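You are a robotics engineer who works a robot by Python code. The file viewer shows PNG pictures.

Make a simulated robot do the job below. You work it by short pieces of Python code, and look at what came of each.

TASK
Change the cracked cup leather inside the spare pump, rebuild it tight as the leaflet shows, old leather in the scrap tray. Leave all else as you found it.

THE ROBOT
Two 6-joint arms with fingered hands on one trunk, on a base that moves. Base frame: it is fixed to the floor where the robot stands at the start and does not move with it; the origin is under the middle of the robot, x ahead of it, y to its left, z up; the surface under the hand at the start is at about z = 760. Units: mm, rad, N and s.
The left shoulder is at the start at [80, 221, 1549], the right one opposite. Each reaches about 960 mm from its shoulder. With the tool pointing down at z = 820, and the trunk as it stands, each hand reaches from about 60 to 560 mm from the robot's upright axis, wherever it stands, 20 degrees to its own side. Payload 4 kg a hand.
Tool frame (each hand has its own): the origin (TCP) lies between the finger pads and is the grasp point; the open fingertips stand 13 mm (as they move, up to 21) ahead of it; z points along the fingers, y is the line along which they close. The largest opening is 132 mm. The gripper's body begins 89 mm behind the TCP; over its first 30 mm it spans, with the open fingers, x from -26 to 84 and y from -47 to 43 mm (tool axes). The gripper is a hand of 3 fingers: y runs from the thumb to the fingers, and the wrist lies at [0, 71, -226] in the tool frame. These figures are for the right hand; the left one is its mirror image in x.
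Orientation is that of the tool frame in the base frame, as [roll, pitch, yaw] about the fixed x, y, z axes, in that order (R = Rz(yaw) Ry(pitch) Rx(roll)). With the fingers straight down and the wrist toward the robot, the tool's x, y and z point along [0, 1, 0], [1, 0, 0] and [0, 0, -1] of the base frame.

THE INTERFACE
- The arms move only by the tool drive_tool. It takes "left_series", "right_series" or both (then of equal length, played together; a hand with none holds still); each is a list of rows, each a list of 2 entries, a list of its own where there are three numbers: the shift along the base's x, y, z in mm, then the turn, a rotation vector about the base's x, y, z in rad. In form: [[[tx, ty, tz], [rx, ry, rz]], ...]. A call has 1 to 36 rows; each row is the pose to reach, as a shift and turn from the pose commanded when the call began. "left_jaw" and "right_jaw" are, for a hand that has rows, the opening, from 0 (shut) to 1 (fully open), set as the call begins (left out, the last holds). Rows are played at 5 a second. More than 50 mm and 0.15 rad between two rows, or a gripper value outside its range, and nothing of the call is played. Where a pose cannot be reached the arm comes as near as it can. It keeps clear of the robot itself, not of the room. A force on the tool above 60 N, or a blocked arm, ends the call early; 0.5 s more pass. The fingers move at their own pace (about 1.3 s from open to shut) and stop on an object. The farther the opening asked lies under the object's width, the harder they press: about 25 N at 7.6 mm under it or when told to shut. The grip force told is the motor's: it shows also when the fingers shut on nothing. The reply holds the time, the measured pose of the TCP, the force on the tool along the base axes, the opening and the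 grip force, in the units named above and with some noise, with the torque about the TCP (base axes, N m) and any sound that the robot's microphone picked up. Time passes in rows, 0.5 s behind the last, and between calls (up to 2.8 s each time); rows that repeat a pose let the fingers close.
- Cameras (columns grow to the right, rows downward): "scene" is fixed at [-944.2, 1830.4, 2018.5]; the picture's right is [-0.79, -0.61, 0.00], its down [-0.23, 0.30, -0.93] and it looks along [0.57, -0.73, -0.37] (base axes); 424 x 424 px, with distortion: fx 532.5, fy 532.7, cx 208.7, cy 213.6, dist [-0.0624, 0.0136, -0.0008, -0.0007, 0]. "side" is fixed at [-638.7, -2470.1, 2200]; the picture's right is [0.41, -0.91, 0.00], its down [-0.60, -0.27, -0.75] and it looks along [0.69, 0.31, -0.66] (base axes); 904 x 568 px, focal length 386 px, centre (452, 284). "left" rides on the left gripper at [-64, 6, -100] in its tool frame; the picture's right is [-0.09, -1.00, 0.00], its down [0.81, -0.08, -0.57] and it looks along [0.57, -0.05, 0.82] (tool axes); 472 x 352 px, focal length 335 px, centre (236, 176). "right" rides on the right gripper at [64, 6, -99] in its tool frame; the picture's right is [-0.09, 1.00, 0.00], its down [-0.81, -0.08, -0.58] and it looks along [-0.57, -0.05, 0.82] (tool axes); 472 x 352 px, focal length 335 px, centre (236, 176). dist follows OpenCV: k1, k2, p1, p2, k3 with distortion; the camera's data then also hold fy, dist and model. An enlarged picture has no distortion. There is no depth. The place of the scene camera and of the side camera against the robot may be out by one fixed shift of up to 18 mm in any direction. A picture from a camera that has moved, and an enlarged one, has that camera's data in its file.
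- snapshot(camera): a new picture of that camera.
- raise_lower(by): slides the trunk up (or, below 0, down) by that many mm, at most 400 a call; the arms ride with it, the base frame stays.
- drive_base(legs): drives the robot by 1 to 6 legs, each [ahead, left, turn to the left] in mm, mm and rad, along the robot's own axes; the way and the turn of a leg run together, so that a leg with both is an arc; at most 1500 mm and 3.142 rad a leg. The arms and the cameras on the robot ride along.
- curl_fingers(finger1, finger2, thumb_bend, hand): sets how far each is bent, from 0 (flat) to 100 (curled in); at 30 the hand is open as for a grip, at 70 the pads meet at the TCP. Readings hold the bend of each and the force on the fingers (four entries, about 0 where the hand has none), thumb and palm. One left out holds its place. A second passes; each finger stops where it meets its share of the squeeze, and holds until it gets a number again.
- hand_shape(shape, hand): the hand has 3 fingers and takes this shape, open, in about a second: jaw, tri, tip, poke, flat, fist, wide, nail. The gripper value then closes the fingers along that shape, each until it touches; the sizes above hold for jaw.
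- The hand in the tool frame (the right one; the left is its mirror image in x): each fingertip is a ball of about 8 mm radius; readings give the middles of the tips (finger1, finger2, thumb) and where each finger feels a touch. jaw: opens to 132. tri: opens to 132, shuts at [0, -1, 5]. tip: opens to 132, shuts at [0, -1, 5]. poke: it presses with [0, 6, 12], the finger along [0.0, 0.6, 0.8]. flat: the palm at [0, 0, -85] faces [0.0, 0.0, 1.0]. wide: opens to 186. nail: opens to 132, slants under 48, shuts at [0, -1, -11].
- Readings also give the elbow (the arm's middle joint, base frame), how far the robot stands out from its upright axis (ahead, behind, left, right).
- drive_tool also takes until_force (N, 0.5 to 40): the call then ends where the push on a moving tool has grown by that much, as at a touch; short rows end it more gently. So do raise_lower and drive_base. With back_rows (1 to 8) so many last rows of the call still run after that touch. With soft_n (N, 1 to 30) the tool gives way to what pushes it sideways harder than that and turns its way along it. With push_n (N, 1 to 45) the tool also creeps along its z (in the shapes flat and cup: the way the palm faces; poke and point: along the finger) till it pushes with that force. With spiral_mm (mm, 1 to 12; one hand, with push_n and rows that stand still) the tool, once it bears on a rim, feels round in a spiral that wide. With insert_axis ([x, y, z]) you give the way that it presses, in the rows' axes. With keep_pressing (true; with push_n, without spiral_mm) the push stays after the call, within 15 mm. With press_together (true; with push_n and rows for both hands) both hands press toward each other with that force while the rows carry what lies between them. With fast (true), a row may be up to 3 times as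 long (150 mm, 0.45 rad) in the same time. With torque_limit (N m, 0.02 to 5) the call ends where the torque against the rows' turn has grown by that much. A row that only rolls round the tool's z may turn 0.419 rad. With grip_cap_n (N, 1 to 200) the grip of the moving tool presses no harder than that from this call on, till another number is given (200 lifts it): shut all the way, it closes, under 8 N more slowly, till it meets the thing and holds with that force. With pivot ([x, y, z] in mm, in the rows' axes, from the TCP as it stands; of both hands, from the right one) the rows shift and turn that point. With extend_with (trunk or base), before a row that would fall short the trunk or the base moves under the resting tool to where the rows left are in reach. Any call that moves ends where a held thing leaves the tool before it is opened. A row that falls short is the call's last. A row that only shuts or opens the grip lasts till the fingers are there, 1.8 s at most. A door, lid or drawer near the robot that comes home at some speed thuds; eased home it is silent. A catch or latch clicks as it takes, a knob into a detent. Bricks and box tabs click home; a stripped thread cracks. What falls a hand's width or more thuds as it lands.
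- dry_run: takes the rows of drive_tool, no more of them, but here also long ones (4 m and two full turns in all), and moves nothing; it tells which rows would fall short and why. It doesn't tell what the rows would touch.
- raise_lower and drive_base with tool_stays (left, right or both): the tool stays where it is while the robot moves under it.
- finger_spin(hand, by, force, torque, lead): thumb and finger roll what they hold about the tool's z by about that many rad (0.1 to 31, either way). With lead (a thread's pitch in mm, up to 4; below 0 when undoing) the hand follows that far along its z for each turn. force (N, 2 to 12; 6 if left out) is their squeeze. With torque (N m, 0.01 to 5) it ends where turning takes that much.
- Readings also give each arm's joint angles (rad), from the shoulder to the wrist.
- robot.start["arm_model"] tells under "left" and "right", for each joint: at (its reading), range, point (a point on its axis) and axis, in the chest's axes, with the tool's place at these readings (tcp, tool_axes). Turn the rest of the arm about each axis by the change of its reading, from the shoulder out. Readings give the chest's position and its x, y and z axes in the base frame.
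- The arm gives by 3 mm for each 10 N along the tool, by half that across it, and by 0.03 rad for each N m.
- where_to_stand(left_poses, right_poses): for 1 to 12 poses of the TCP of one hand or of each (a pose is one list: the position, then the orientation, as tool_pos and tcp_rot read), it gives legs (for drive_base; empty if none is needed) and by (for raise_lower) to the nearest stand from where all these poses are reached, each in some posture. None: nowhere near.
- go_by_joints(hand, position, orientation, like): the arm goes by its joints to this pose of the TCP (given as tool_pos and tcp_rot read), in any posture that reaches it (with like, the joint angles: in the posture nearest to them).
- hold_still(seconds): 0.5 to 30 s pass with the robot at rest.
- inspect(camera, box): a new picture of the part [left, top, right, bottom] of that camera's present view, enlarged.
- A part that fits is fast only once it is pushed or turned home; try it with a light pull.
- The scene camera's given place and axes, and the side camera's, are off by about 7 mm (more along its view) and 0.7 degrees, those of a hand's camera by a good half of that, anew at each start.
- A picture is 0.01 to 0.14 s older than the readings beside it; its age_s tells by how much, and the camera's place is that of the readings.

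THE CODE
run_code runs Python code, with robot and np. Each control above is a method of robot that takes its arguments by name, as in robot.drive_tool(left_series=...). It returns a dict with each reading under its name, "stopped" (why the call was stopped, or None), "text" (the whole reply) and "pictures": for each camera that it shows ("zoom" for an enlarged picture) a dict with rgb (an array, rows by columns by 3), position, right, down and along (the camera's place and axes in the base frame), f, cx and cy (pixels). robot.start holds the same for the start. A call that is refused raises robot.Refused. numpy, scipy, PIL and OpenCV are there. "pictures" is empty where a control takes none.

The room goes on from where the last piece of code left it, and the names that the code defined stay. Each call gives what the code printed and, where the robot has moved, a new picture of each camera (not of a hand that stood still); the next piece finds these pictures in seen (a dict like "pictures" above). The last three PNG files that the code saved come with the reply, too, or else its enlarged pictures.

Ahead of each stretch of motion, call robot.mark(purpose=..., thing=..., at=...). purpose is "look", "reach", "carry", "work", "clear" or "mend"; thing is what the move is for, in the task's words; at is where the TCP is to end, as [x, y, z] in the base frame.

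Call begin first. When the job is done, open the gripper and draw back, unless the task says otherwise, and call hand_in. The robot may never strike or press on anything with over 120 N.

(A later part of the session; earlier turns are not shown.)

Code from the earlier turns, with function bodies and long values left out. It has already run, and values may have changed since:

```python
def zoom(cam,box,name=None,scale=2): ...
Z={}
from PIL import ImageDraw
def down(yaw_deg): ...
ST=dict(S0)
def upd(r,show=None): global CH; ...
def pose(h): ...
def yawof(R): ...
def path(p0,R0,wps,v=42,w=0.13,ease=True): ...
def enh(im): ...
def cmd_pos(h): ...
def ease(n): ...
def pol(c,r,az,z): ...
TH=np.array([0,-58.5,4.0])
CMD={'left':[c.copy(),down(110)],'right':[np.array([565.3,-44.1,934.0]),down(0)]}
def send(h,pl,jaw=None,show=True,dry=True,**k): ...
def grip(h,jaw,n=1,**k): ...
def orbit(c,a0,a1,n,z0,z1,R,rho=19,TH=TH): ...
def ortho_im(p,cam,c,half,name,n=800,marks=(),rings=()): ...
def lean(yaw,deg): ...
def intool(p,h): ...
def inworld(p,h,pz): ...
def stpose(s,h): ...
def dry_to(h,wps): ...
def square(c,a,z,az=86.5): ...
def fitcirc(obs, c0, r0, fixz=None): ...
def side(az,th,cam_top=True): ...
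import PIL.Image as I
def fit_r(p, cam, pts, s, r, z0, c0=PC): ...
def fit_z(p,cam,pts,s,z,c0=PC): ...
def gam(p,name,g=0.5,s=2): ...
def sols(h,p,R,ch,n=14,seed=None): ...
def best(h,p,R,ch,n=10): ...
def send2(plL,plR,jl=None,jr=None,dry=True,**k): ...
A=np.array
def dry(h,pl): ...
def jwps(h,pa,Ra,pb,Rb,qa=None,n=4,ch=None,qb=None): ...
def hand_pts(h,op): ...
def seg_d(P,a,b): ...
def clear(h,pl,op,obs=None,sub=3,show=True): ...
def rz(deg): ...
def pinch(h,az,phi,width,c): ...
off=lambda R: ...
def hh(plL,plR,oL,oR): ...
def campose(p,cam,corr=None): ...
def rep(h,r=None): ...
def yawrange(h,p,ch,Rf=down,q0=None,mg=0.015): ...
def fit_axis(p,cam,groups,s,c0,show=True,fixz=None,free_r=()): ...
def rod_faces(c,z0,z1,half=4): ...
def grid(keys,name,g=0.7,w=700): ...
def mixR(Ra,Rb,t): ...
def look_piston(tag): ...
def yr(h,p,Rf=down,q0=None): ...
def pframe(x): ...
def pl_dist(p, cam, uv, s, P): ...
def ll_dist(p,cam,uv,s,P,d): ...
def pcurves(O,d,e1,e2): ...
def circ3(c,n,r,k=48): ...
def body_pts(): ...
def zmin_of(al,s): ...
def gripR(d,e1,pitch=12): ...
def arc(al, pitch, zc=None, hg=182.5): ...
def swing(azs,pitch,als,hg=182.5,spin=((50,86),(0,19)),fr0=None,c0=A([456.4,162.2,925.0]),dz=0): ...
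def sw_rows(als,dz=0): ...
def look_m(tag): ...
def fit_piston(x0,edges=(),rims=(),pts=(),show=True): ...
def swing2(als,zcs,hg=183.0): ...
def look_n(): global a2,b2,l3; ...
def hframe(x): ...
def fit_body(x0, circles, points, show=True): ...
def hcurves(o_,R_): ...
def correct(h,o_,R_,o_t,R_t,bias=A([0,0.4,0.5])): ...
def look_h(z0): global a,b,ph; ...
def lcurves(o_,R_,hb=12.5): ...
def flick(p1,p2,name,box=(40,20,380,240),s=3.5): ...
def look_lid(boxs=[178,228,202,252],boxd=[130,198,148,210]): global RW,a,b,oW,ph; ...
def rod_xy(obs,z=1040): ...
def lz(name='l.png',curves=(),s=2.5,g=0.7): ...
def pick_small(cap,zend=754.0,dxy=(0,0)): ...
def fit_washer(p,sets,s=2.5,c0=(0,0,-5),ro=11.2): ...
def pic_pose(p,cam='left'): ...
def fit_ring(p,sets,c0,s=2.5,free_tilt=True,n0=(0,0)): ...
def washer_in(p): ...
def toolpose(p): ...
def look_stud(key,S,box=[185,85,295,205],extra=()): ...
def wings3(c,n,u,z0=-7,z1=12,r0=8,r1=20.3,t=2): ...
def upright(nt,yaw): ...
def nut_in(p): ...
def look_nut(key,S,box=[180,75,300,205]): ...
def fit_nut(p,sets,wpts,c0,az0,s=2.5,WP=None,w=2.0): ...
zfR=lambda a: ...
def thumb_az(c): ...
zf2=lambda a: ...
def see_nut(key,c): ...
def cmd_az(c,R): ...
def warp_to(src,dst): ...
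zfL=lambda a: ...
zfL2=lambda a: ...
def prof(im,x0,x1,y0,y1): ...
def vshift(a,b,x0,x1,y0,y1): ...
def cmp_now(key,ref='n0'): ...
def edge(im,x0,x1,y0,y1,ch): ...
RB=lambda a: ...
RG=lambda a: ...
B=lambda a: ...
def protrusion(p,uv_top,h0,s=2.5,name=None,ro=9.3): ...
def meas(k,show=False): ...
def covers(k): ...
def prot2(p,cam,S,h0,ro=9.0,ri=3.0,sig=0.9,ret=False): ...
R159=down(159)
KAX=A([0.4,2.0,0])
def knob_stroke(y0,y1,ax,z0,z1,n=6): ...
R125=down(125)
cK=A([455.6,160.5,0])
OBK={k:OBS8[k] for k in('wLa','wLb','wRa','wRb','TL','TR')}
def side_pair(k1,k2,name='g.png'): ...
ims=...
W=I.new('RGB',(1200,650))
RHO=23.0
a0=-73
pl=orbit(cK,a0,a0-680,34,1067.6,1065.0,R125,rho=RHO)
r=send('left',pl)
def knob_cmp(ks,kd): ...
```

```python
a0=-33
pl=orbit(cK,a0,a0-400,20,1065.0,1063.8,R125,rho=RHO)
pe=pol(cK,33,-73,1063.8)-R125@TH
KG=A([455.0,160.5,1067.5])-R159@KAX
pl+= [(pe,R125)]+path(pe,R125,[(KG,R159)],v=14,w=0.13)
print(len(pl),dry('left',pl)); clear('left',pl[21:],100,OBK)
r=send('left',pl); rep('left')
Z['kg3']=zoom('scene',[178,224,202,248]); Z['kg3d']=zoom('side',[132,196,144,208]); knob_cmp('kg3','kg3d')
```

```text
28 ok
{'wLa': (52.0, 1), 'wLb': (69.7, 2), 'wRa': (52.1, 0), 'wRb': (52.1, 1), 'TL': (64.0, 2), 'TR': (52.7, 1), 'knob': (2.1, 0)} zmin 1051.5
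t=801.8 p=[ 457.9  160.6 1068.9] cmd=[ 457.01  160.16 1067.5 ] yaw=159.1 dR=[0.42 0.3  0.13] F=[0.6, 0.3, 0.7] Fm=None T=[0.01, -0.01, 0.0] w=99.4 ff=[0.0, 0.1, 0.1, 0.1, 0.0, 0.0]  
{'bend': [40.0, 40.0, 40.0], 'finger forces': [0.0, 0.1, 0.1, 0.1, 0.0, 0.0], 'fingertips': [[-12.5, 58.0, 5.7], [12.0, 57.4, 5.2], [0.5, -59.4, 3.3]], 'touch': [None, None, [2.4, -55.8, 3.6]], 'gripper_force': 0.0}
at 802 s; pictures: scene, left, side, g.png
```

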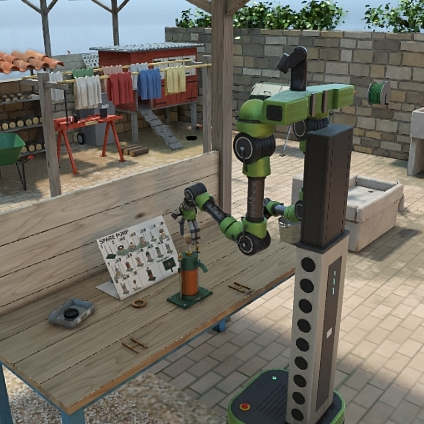

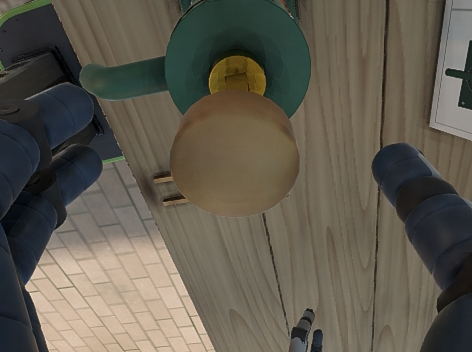

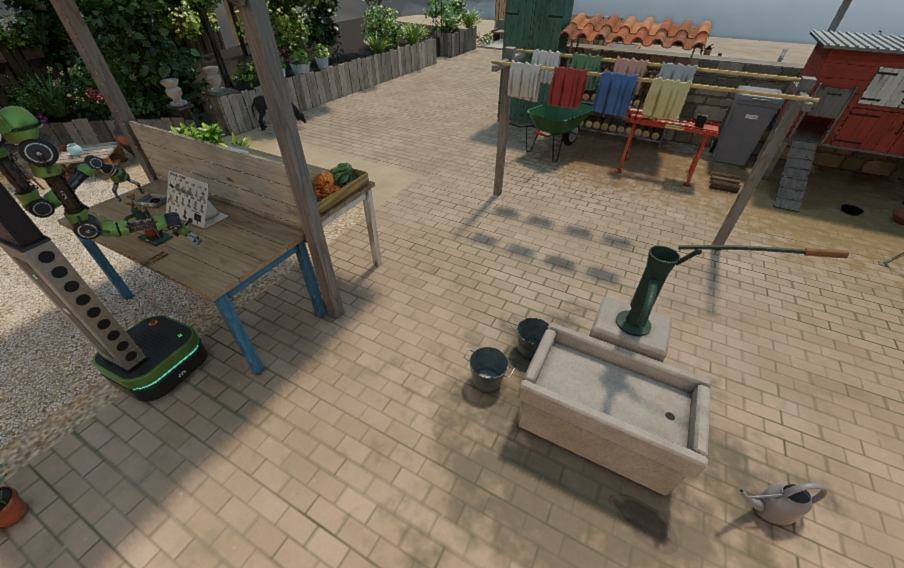

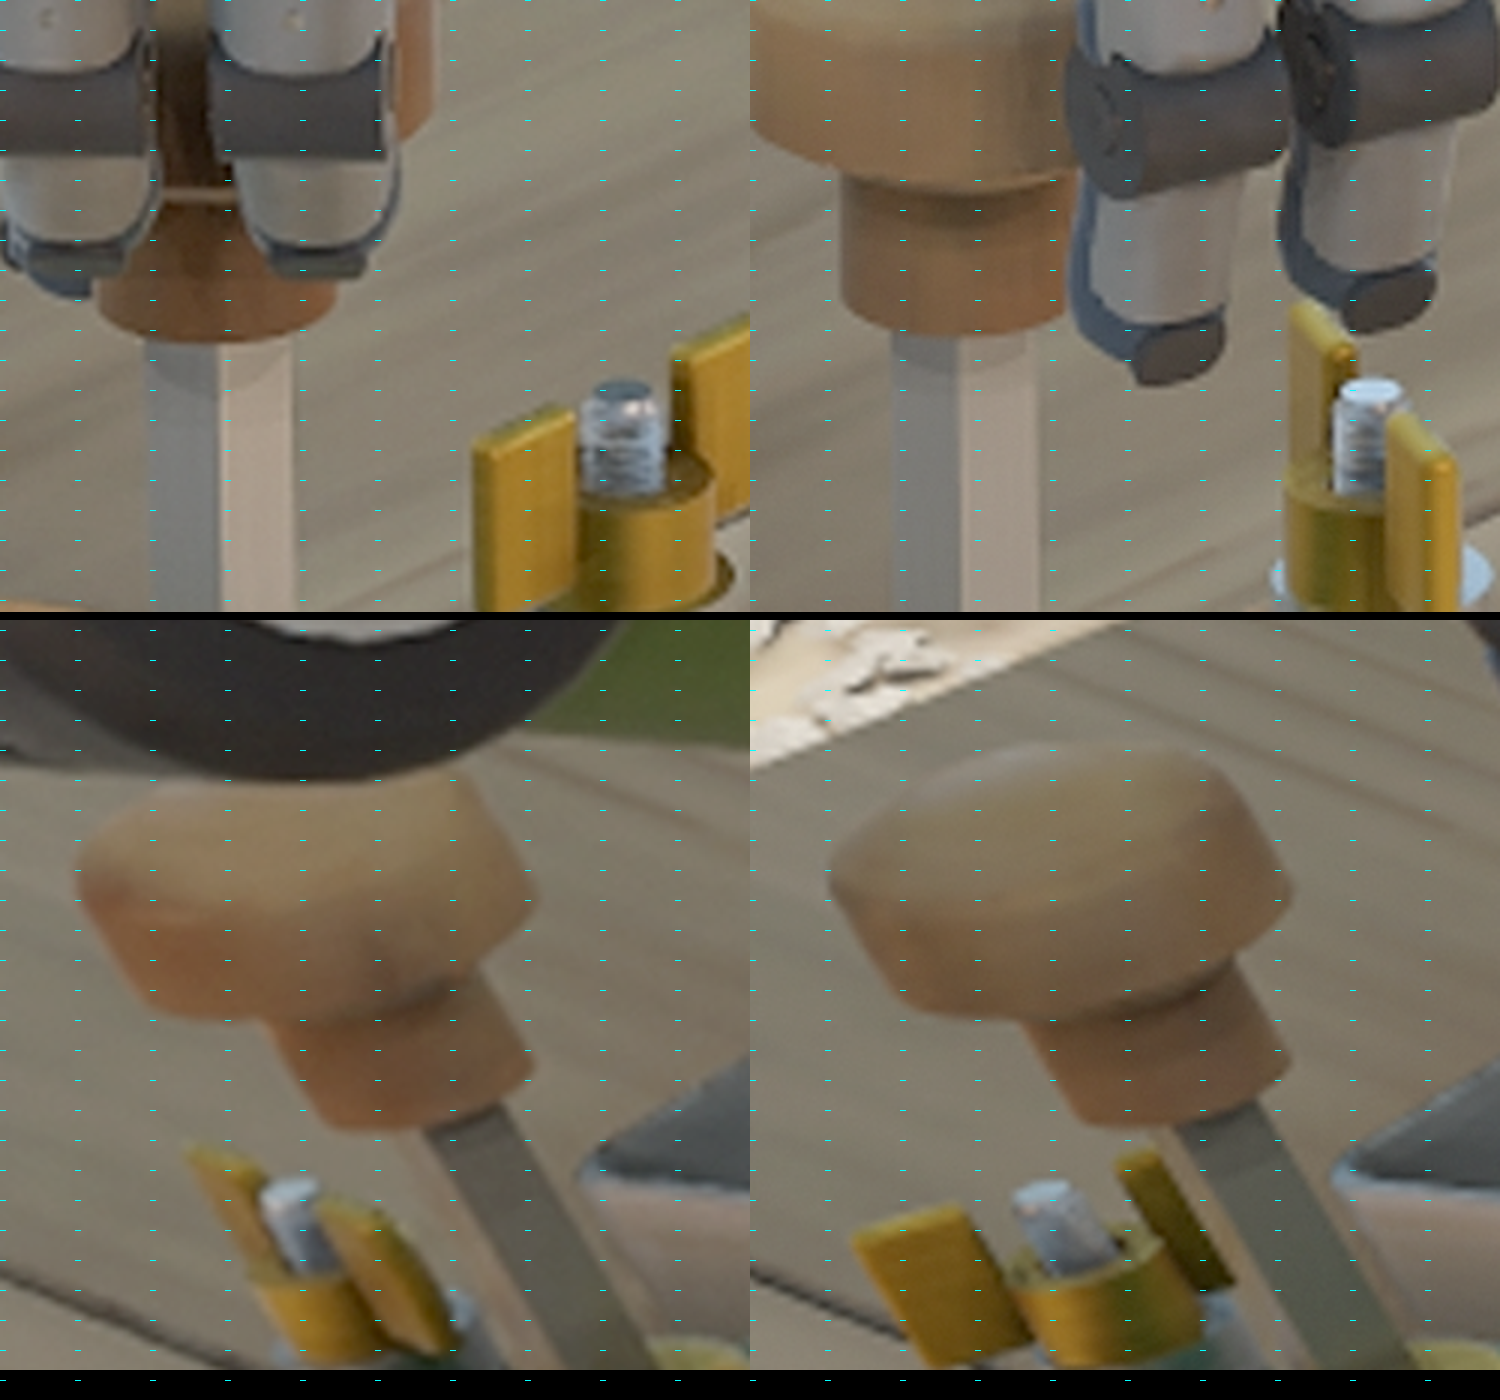

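```python
robot.mark(purpose='work',thing='knob',at=[456,158,1067])
def tight_stroke(lead=4,lim=0.2):
    p0,R0=CMD['left']; ax=p0+R0@KAX
    r=grip('left',29,n=lead,grip_cap_n=24)
    assert 34<ST['left_grip_width']<41
    pl=knob_stroke(159,90,ax+A([0.4,0,0]),p0[2],p0[2]-0.25,n=10)
    r=send('left',pl+[pl[-1]],torque_limit=lim); print(r['stopped'],r.get('heard')); return r
r=tight_stroke(3)
Z['kg4']=zoom('scene',[178,224,202,248]); Z['kg4d']=zoom('side',[132,196,144,208]); knob_cmp('kg4','kg4d')
```

```text
t=803.5 p=[ 455.9  160.2 1066.4] cmd=[ 457.01  160.16 1067.5 ] yaw=159.0 dR=[ 0.53  0.57 -0.04] F=[-0.1, -0.7, -0.1] Fm=[0.27, -0.49, 0.11] T=[0.03, 0.08, 0.01] w=38.0 ff=[11.1, 10.9, 0.0, 0.0, 22.2, 0.0]  
t=805.9 p=[ 456.   158.8 1066.1] cmd=[ 455.8   158.5  1067.25] yaw=90.2 dR=[ 0.38 -0.57  0.15] F=[-3.0, 1.6, 0.0] Fm=None T=[0.17, -0.02, 0.11] w=37.5 ff=[12.0, 12.7, 0.0, 0.1, 20.4, 0.0]  
None None
at 806 s; pictures: scene, left, side, g.png
```

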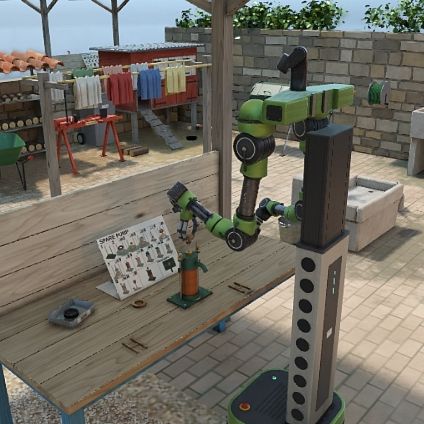

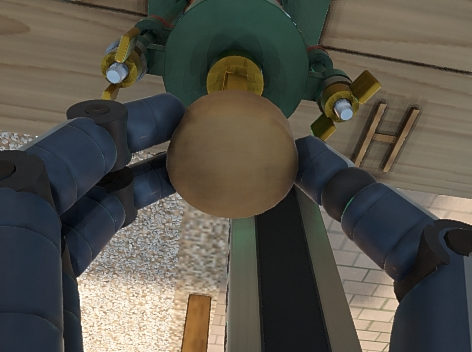

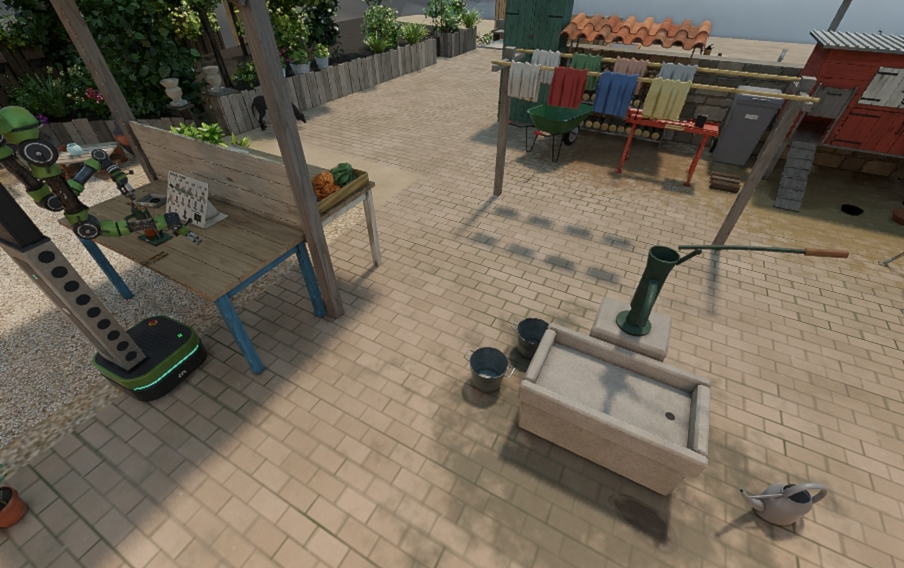

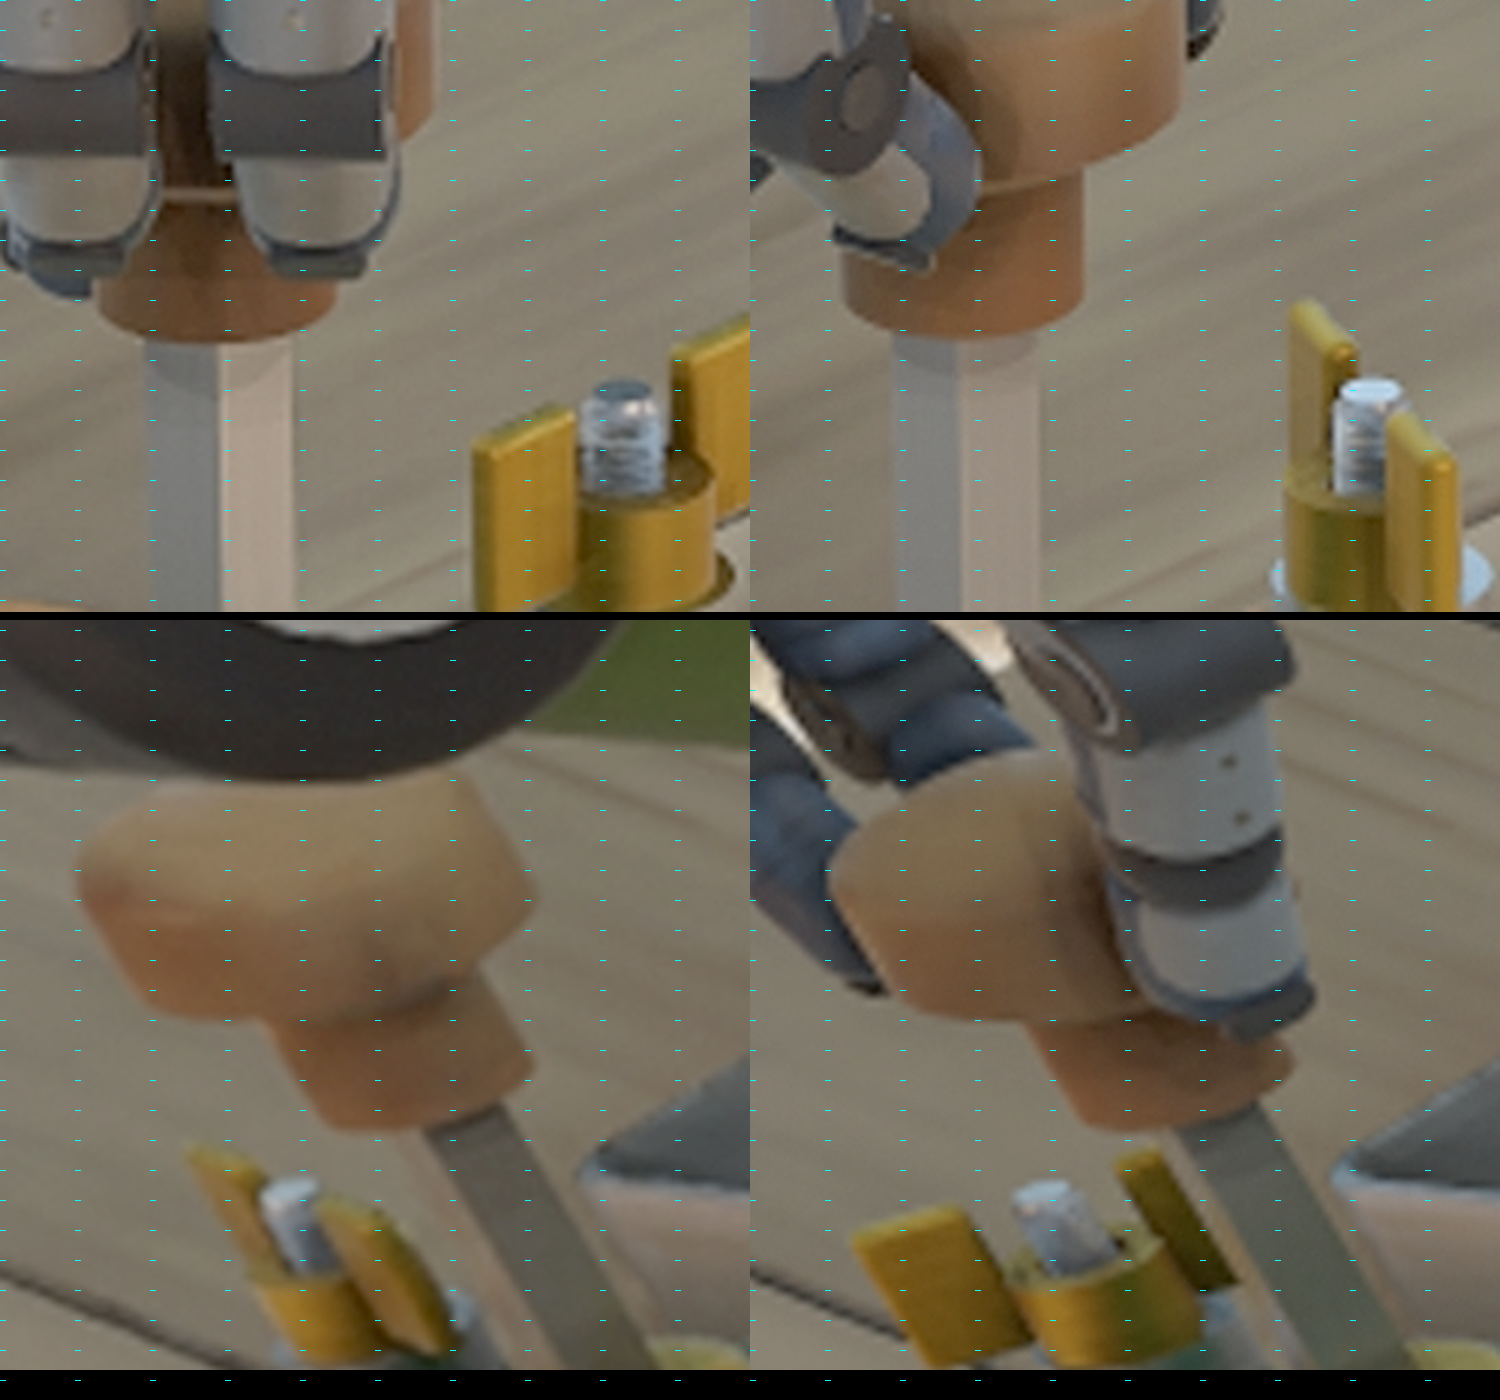

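```python
def back_stroke():
    p0,R0=CMD['left']; ax=p0+R0@KAX; y0=yawof(R0)
    pl=[(p0,R0)]+knob_stroke(y0,159,A([455.2,160.5,0]),p0[2],p0[2],n=5)
    r=send('left',pl,52); assert ST['left_grip_width']>46; return r
r=back_stroke()
r=tight_stroke(1,0.22); rep('left')
Z['kg5']=zoom('scene',[178,224,202,248]); Z['kg5d']=zoom('side',[132,196,144,208]); knob_cmp('kg5','kg5d')
```

```text
t=808.5 p=[ 458.   159.1 1068.3] cmd=[ 457.21  160.16 1067.25] yaw=159.4 dR=[0.33 0.22 0.36] F=[-0.2, 0.5, 0.9] Fm=None T=[0.0, -0.03, -0.01] w=52.2 ff=[0.0, 0.0, 0.1, 0.1, 0.0, 0.0]  
t=809.8 p=[ 457.   159.  1068.2] cmd=[ 457.21  160.16 1067.25] yaw=159.2 dR=[0.25 0.18 0.19] F=[0.7, -0.4, -0.4] Fm=[0.54, -0.42, 0.47] T=[0.03, 0.1, 0.05] w=37.8 ff=[10.7, 10.1, 0.0, 0.1, 21.1, 0.0]  
t=811.3 p=[ 456.8  158.6 1068.3] cmd=[ 456.92  159.13 1067.54] yaw=137.3 dR=[0. 0. 0.] F=[0.5, 0.3, 0.2] Fm=None T=[0.02, 0.07, -0.02] w=37.1 ff=[11.9, 11.8, 0.0, 0.0, 21.8, 0.0] STOP stopped in row 5 (left hand): the torque grew by the amount asked; the 
stopped in row 5 (left hand): the torque grew by the amount asked; the commanded pose is now the measured one None
{'bend': [59.0, 59.0, 59.0], 'finger forces': [11.9, 11.8, 0.0, 0.0, 21.8, 0.0], 'fingertips': [[-12.3, 25.7, 4.7], [12.4, 26.1, 4.5], [0.0, -24.4, 2.8]], 'touch': [[-9.0, 20.9, 5.4], [10.4, 21.6, 5.7], [-0.1, -20.3, 3.5]], 'gripper_force': 24.0}
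at 811 s; pictures: scene, left, side, g.png
```

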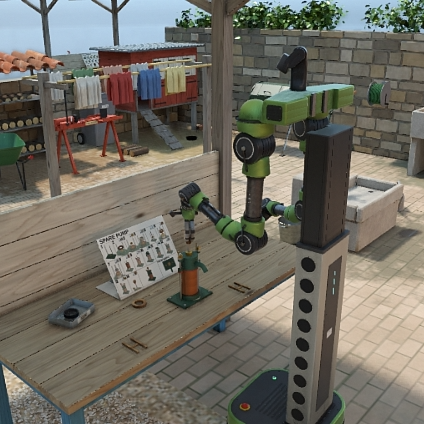

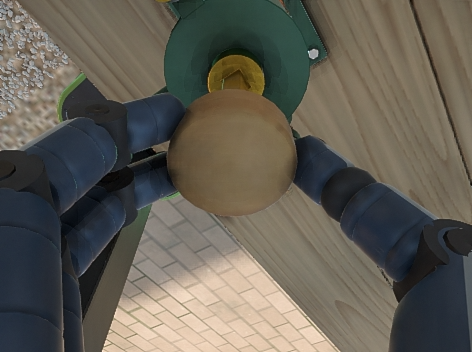

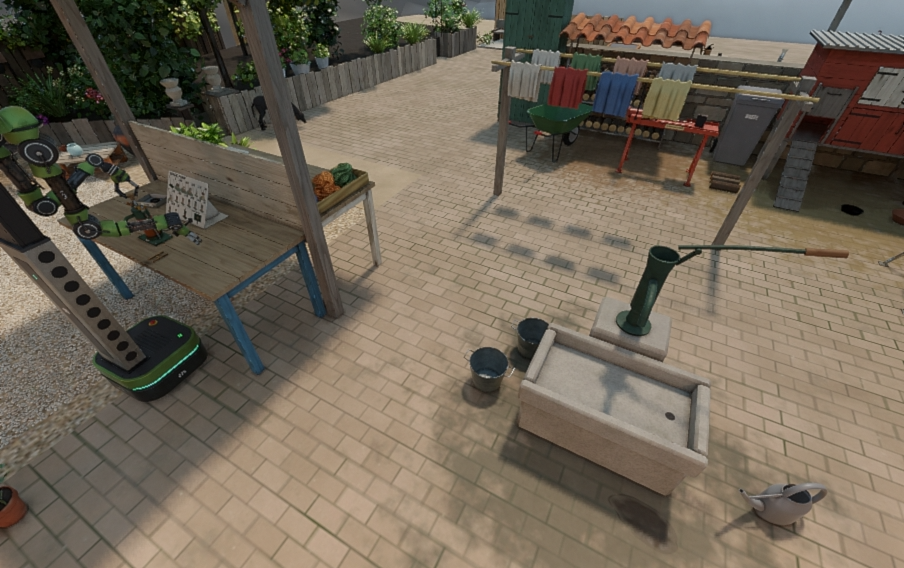

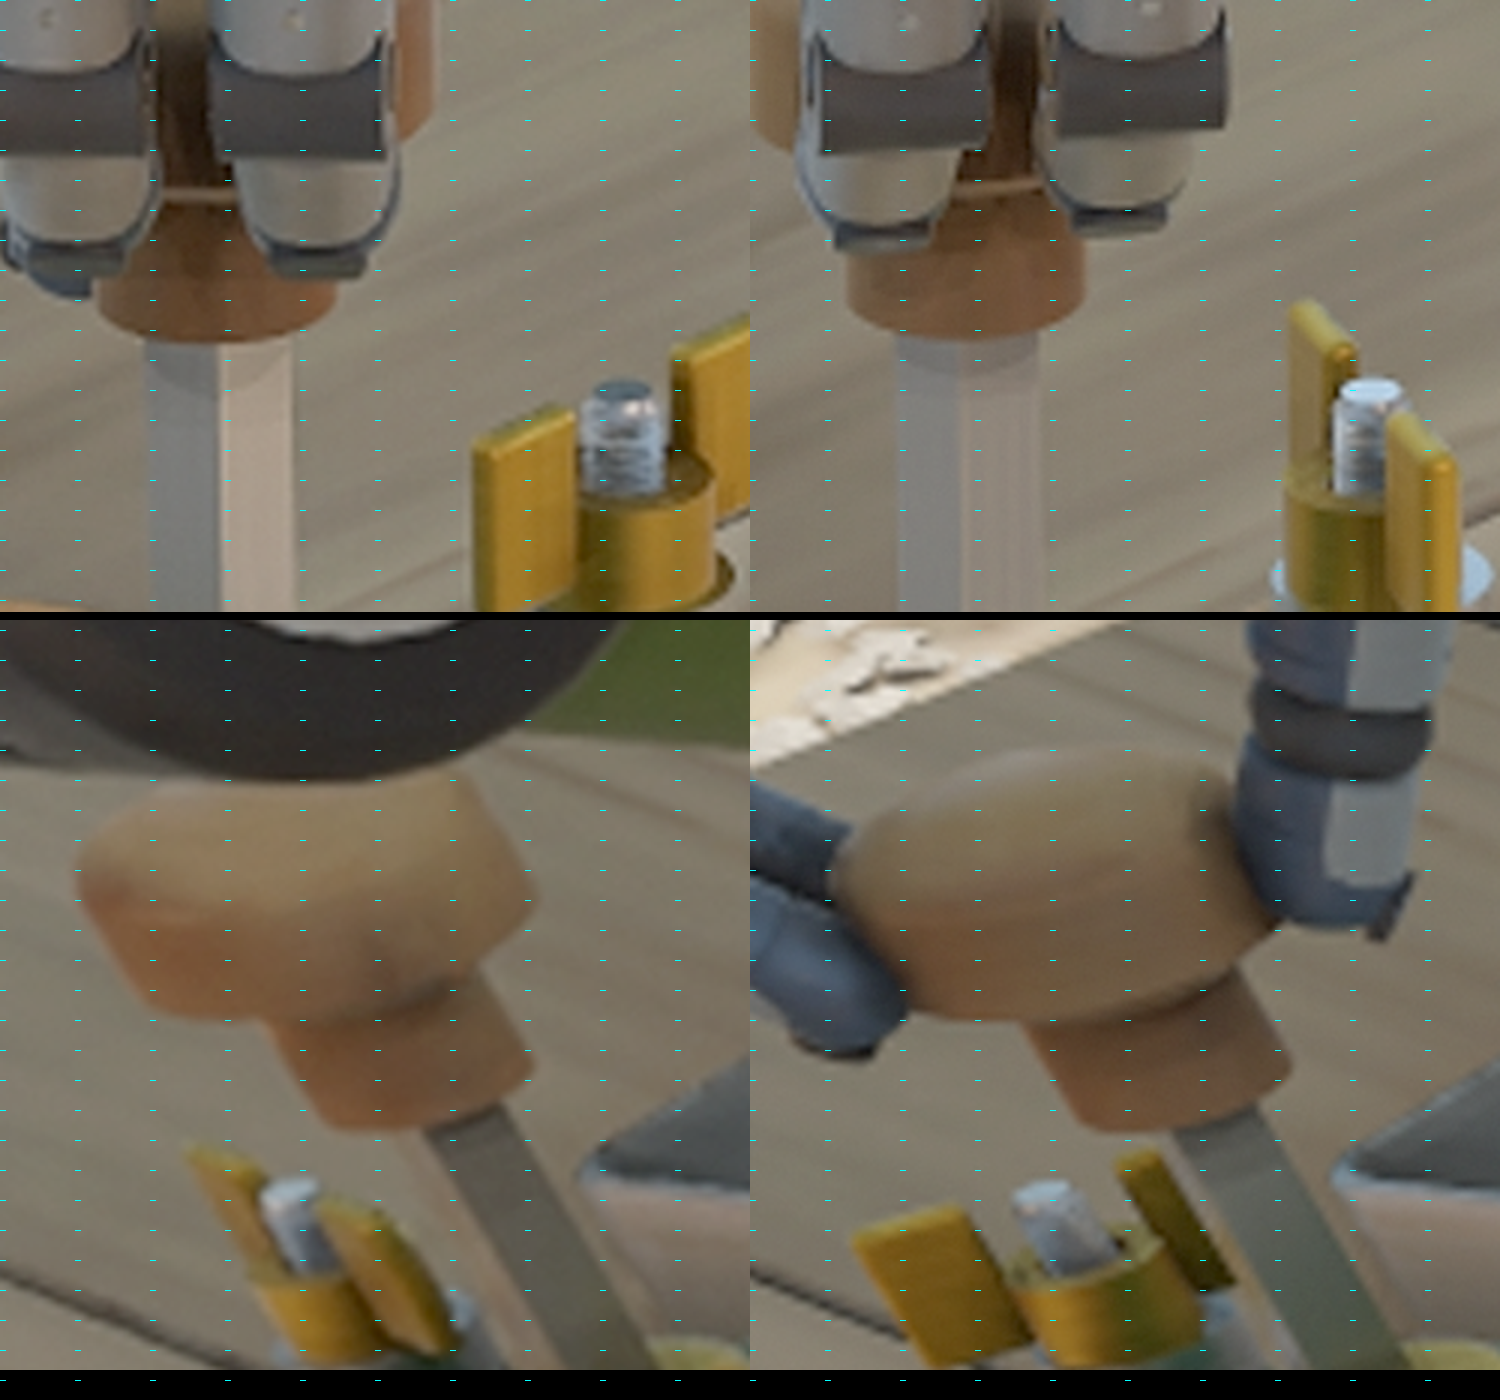

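```python
y0=yawof(pose('left')[1])
rows=[[[0,0,0],[0,0,-np.radians(1.6*(i+1))]] for i in range(8)]
r=upd(robot.drive_tool(left_series=rows,torque_limit=0.2),'left'); print(y0,yawof(pose('left')[1]),r.get('heard'))
```

```text
t=812.7 stop=stopped in row 5 (left hand): the torque grew by the amount asked; the commanded pose is now the measured one p=[ 457.6  159.3 1068. ] yaw=132.9 z=[-0.01  0.01 -1.  ] F=[1.8, 0.2, 0.5] T=[0.04, 0.02, 0.09] w=37.1 gf=24.2 ff=[11.5, 12.2, 0.1, 0.0, 22.1, 0.1] q=[-0.04 -0.08  2.12  0.46 -1.52  2.46] chz=1550.5 ["left joints allow a turn about the tool's z of: [0.873, -0.524]", 'stopped in row 5 (left hand): the torque grew by the amount asked; the commanded pose is now the measured one']
137.30686887972178 132.94921694863035 None
at 813 s; pictures: scene, left, side
```

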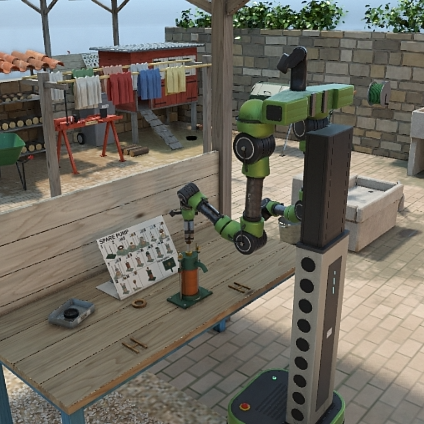

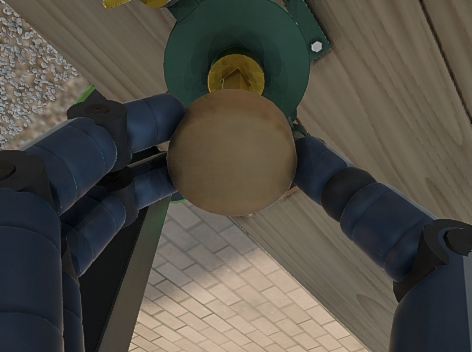

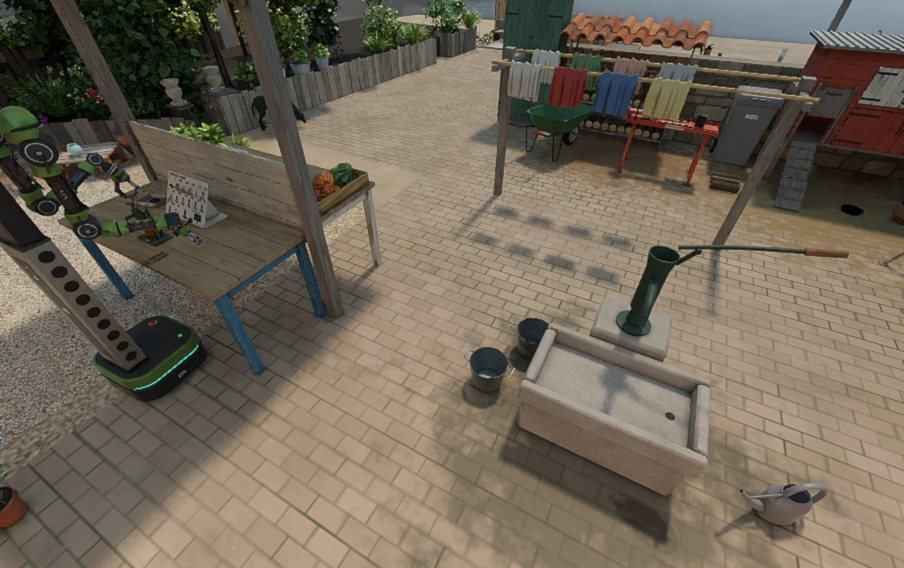

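```python
CMD['left']=[cmd_pos('left'),pose('left')[1]]
robot.mark(purpose='clear',thing='knob',at=[420,320,1170])
r=grip('left',80,n=2)
assert ST['left_grip_width']>60 and max(ST['left_finger forces'])<1.0
p0,R0=CMD['left']
wps=[(p0+A([0,2,50]),R0),((445,220,1160),down(130)),((420,320,1170),down(130))]
plL=path(p0,R0,wps,v=36); print(len(plL),dry('left',plL))
pr,Rr=CMD['right']; print(pose('right')[0],pr)
plR=[(pr+A([-10,0,60])*e,Rr) for e in ease(len(plL))]; print(dry('right',plR))
```

```text
t=814.2 p=[ 457.2  159.3 1068.5] cmd=[ 456.67  158.96 1067.88] yaw=132.5 dR=[ 0.04  0.04 -0.4 ] F=[0.4, -0.8, 0.5] Fm=[0.32, -0.07, -0.47] T=[0.04, 0.0, 0.0] w=79.4 ff=[0.0, 0.1, 0.1, 0.0, 0.1, 0.1]  
9 left hand would fall short: row 9 (row 9: joint 5 at its end (1 is at the shoulder); short by 9.0 mm and 0.0 rad; no clear posture reaches the last pose from here; it does with the base 71.0 mm ahead and 71.0 to the left; it does with the tool turned by [-0.20
[ 449.6 -288.7  869.9] [ 450. -290.  870.]
ok
at 814 s; pictures: scene, left, side
```

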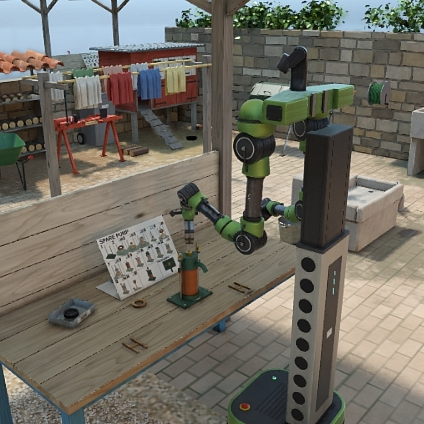

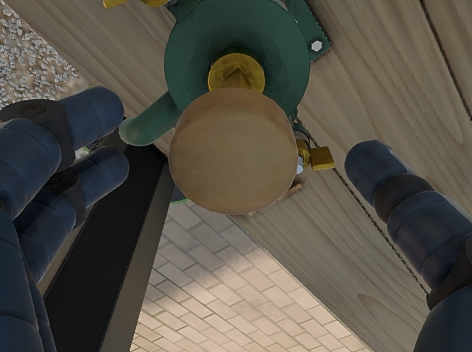

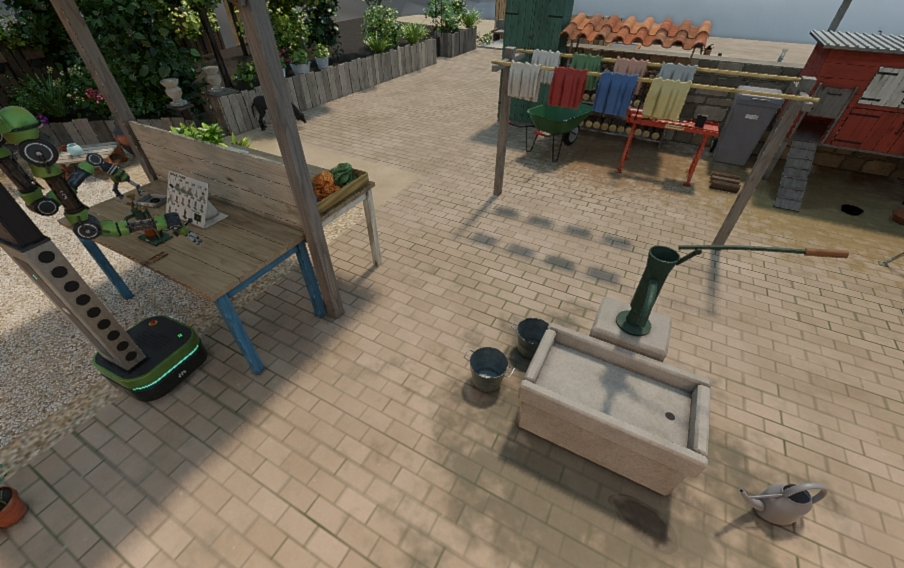

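```python
for end,yw in(((440,350,1150),150),((450,360,1140),155),((460,370,1120),155)):
    wps=[(p0+A([0,2,48]),R0),((452,230,1150),down(140)),(end,down(yw))]
    plL=path(p0,R0,wps,v=36); t=dry('left',plL); print(end,len(plL),t[:80])
    if t=='ok': break
assert t=='ok'
robot.mark(purpose='clear',thing='knob',at=list(end))
OBK2=dict(OBK); OBK2['knob']=(A([455.5,160.3,1058]),A([455.5,160.3,1062]),24); clear('left',plL,80,OBK2); clear('left',plL,132,OBK2)
plR=[(pr+A([-10,0,60])*e,Rr) for e in ease(len(plL))]
r=send2(plL,plR,132,132)
Z['fin']=zoom('scene',[150,222,240,312]); Z['find']=zoom('side',[122,190,178,250])
a=warp_to(Z['sc_pump'],Z['fin']); 
W=np.hstack([a,Z['fin']['rgb']]); I.fromarray(np.clip((W/255.)**.75*255,0,255).astype(np.uint8)).resize((1696,848),I.LANCZOS).save('g.png')
gam(Z['find'],'h.png',0.75,1.5)
```

```text
(440, 350, 1150) 9 ok
{'wLa': (56.9, 0), 'wLb': (62.7, 0), 'wRa': (68.1, 0), 'wRb': (62.3, 0), 'TL': (60.7, 0), 'TR': (66.1, 0), 'knob': (16.0, 0)} zmin 1060.2
{'wLa': (58.1, 0), 'wLb': (72.3, 0), 'wRa': (78.0, 0), 'wRb': (63.6, 0), 'TL': (67.8, 0), 'TR': (73.1, 0), 'knob': (41.1, 0)} zmin 1059.9
left t=816.5 p=[ 441.   351.4 1149.8] cmd=[ 440.  350. 1150.] dR=[-0.12 -0.1  -0.03] F=[-0.4, 0.2, 0.7] w=132.1 ff=[0.1, 0.1, 0.0, 0.0, 0.1, 0.1]
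right t=816.5 p=[ 439.6 -289.5  931.3] cmd=[ 440. -290.  930.] dR=[ 0.18 -0.19  0.09] F=[-0.3, 0.0, 0.3] w=131.7 ff=[0.0, 0.0, 0.0, 0.0, 0.0, 0.0]
at 817 s; pictures: scene, right, left, side, g.png, h.png
```

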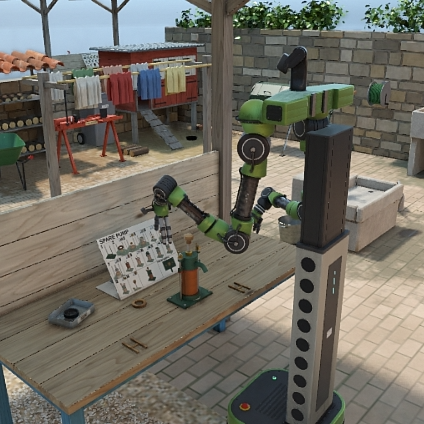

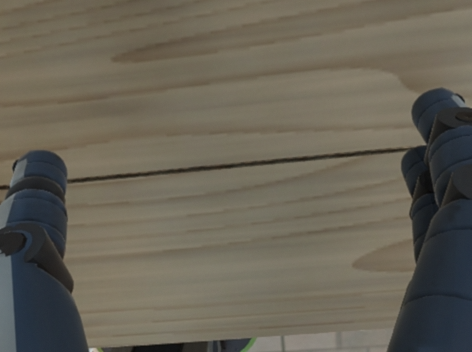

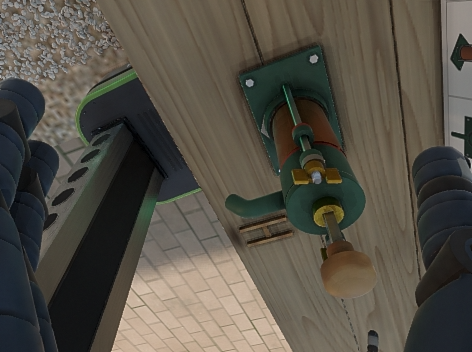

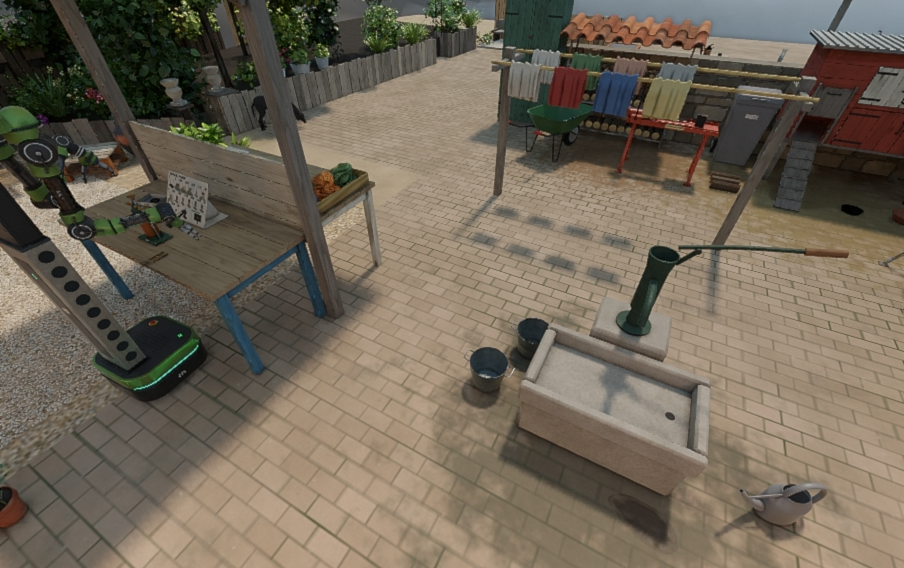

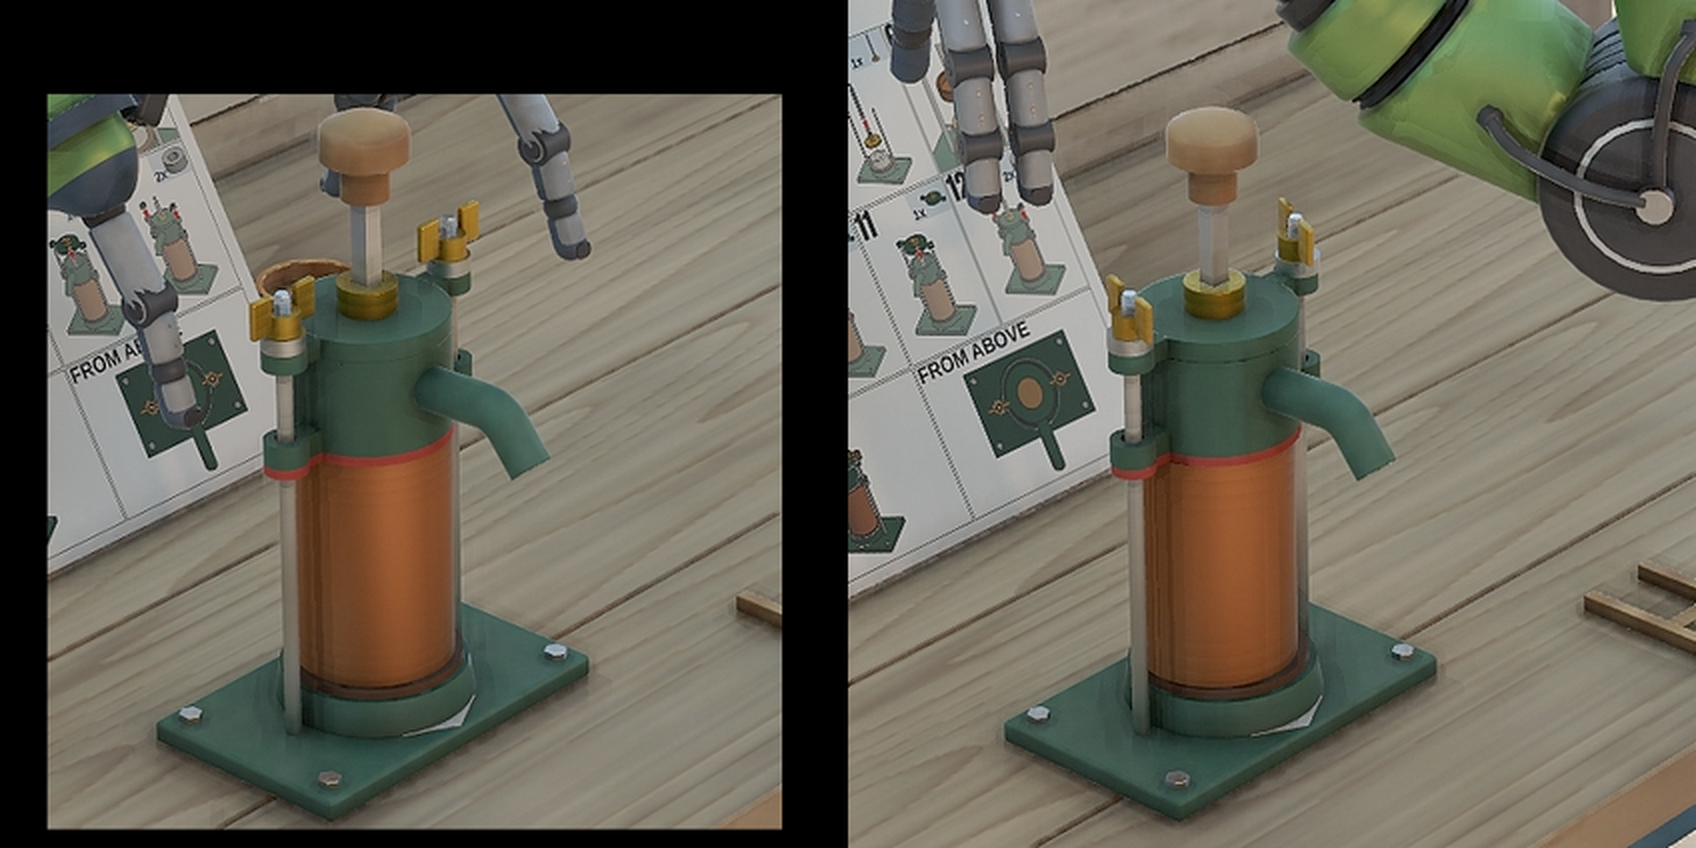

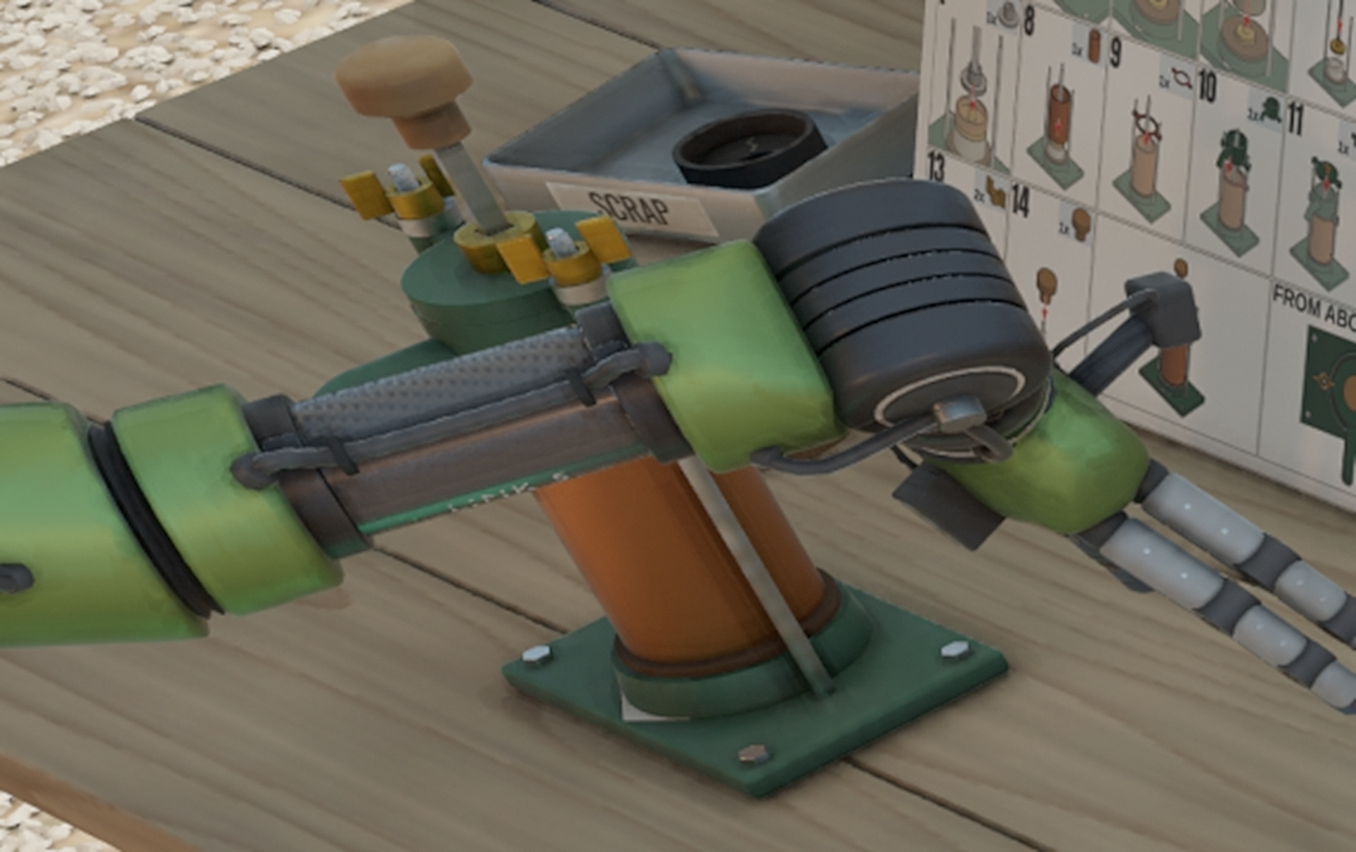

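```python
from PIL import Image
r1 = robot.snapshot(camera="scene")
r2 = robot.snapshot(camera="side")
a = r1["pictures"]["scene"]["rgb"]; b = r2["pictures"]["side"]["rgb"]
a0 = robot.start["pictures"]["scene"]["rgb"]; b0 = robot.start["pictures"]["side"]["rgb"]
Image.fromarray(np.hstack([np.asarray(a0,dtype=np.uint8), np.asarray(a,dtype=np.uint8)])).resize((1696,848)).save("final_scene.png")
Image.fromarray(np.vstack([np.asarray(b0,dtype=np.uint8), np.asarray(b,dtype=np.uint8)])).save("final_side.png")
print(r2["text"][:1500])
try:
    print(type(Z), list(Z.keys())[:60])
except Exception as e:
    print(e)
```

```text
taken
<class 'dict'> ['sc_pump', 'si_pump', 'l0', 'r0', 'sc_all', 'si_all', 'sc_leaf', 'si_lea', 'si_H2', 'sc_H1', 'l1', 'sc_l2', 'sc_h1', 'l1a', 'l1b', 'l1c', 'k0', 'lk0', 'k1', 'lk1', 'lk2', 'lk3', 'k2', 'k3', 'k4', 'k5', 'k6', 'lk6', 'lk7', 'k7', 'n0', 'lk2full', 'n1', 'ln1', 'n1s', 'ln2', 'n2', 'ln3', 'n3', 'n4', 'n5', 'n6', 'ln6', 'ln7', 'n7', 'ln8', 'ln9', 'n9', 'ln10', 'n10', 'n11', 'n12', 'ln11', 'ln12', 'ln13', 'ln14', 'ln15', 'n15', 'ln16', 'n16']
at 817 s; pictures: final_scene.png, final_side.png
```

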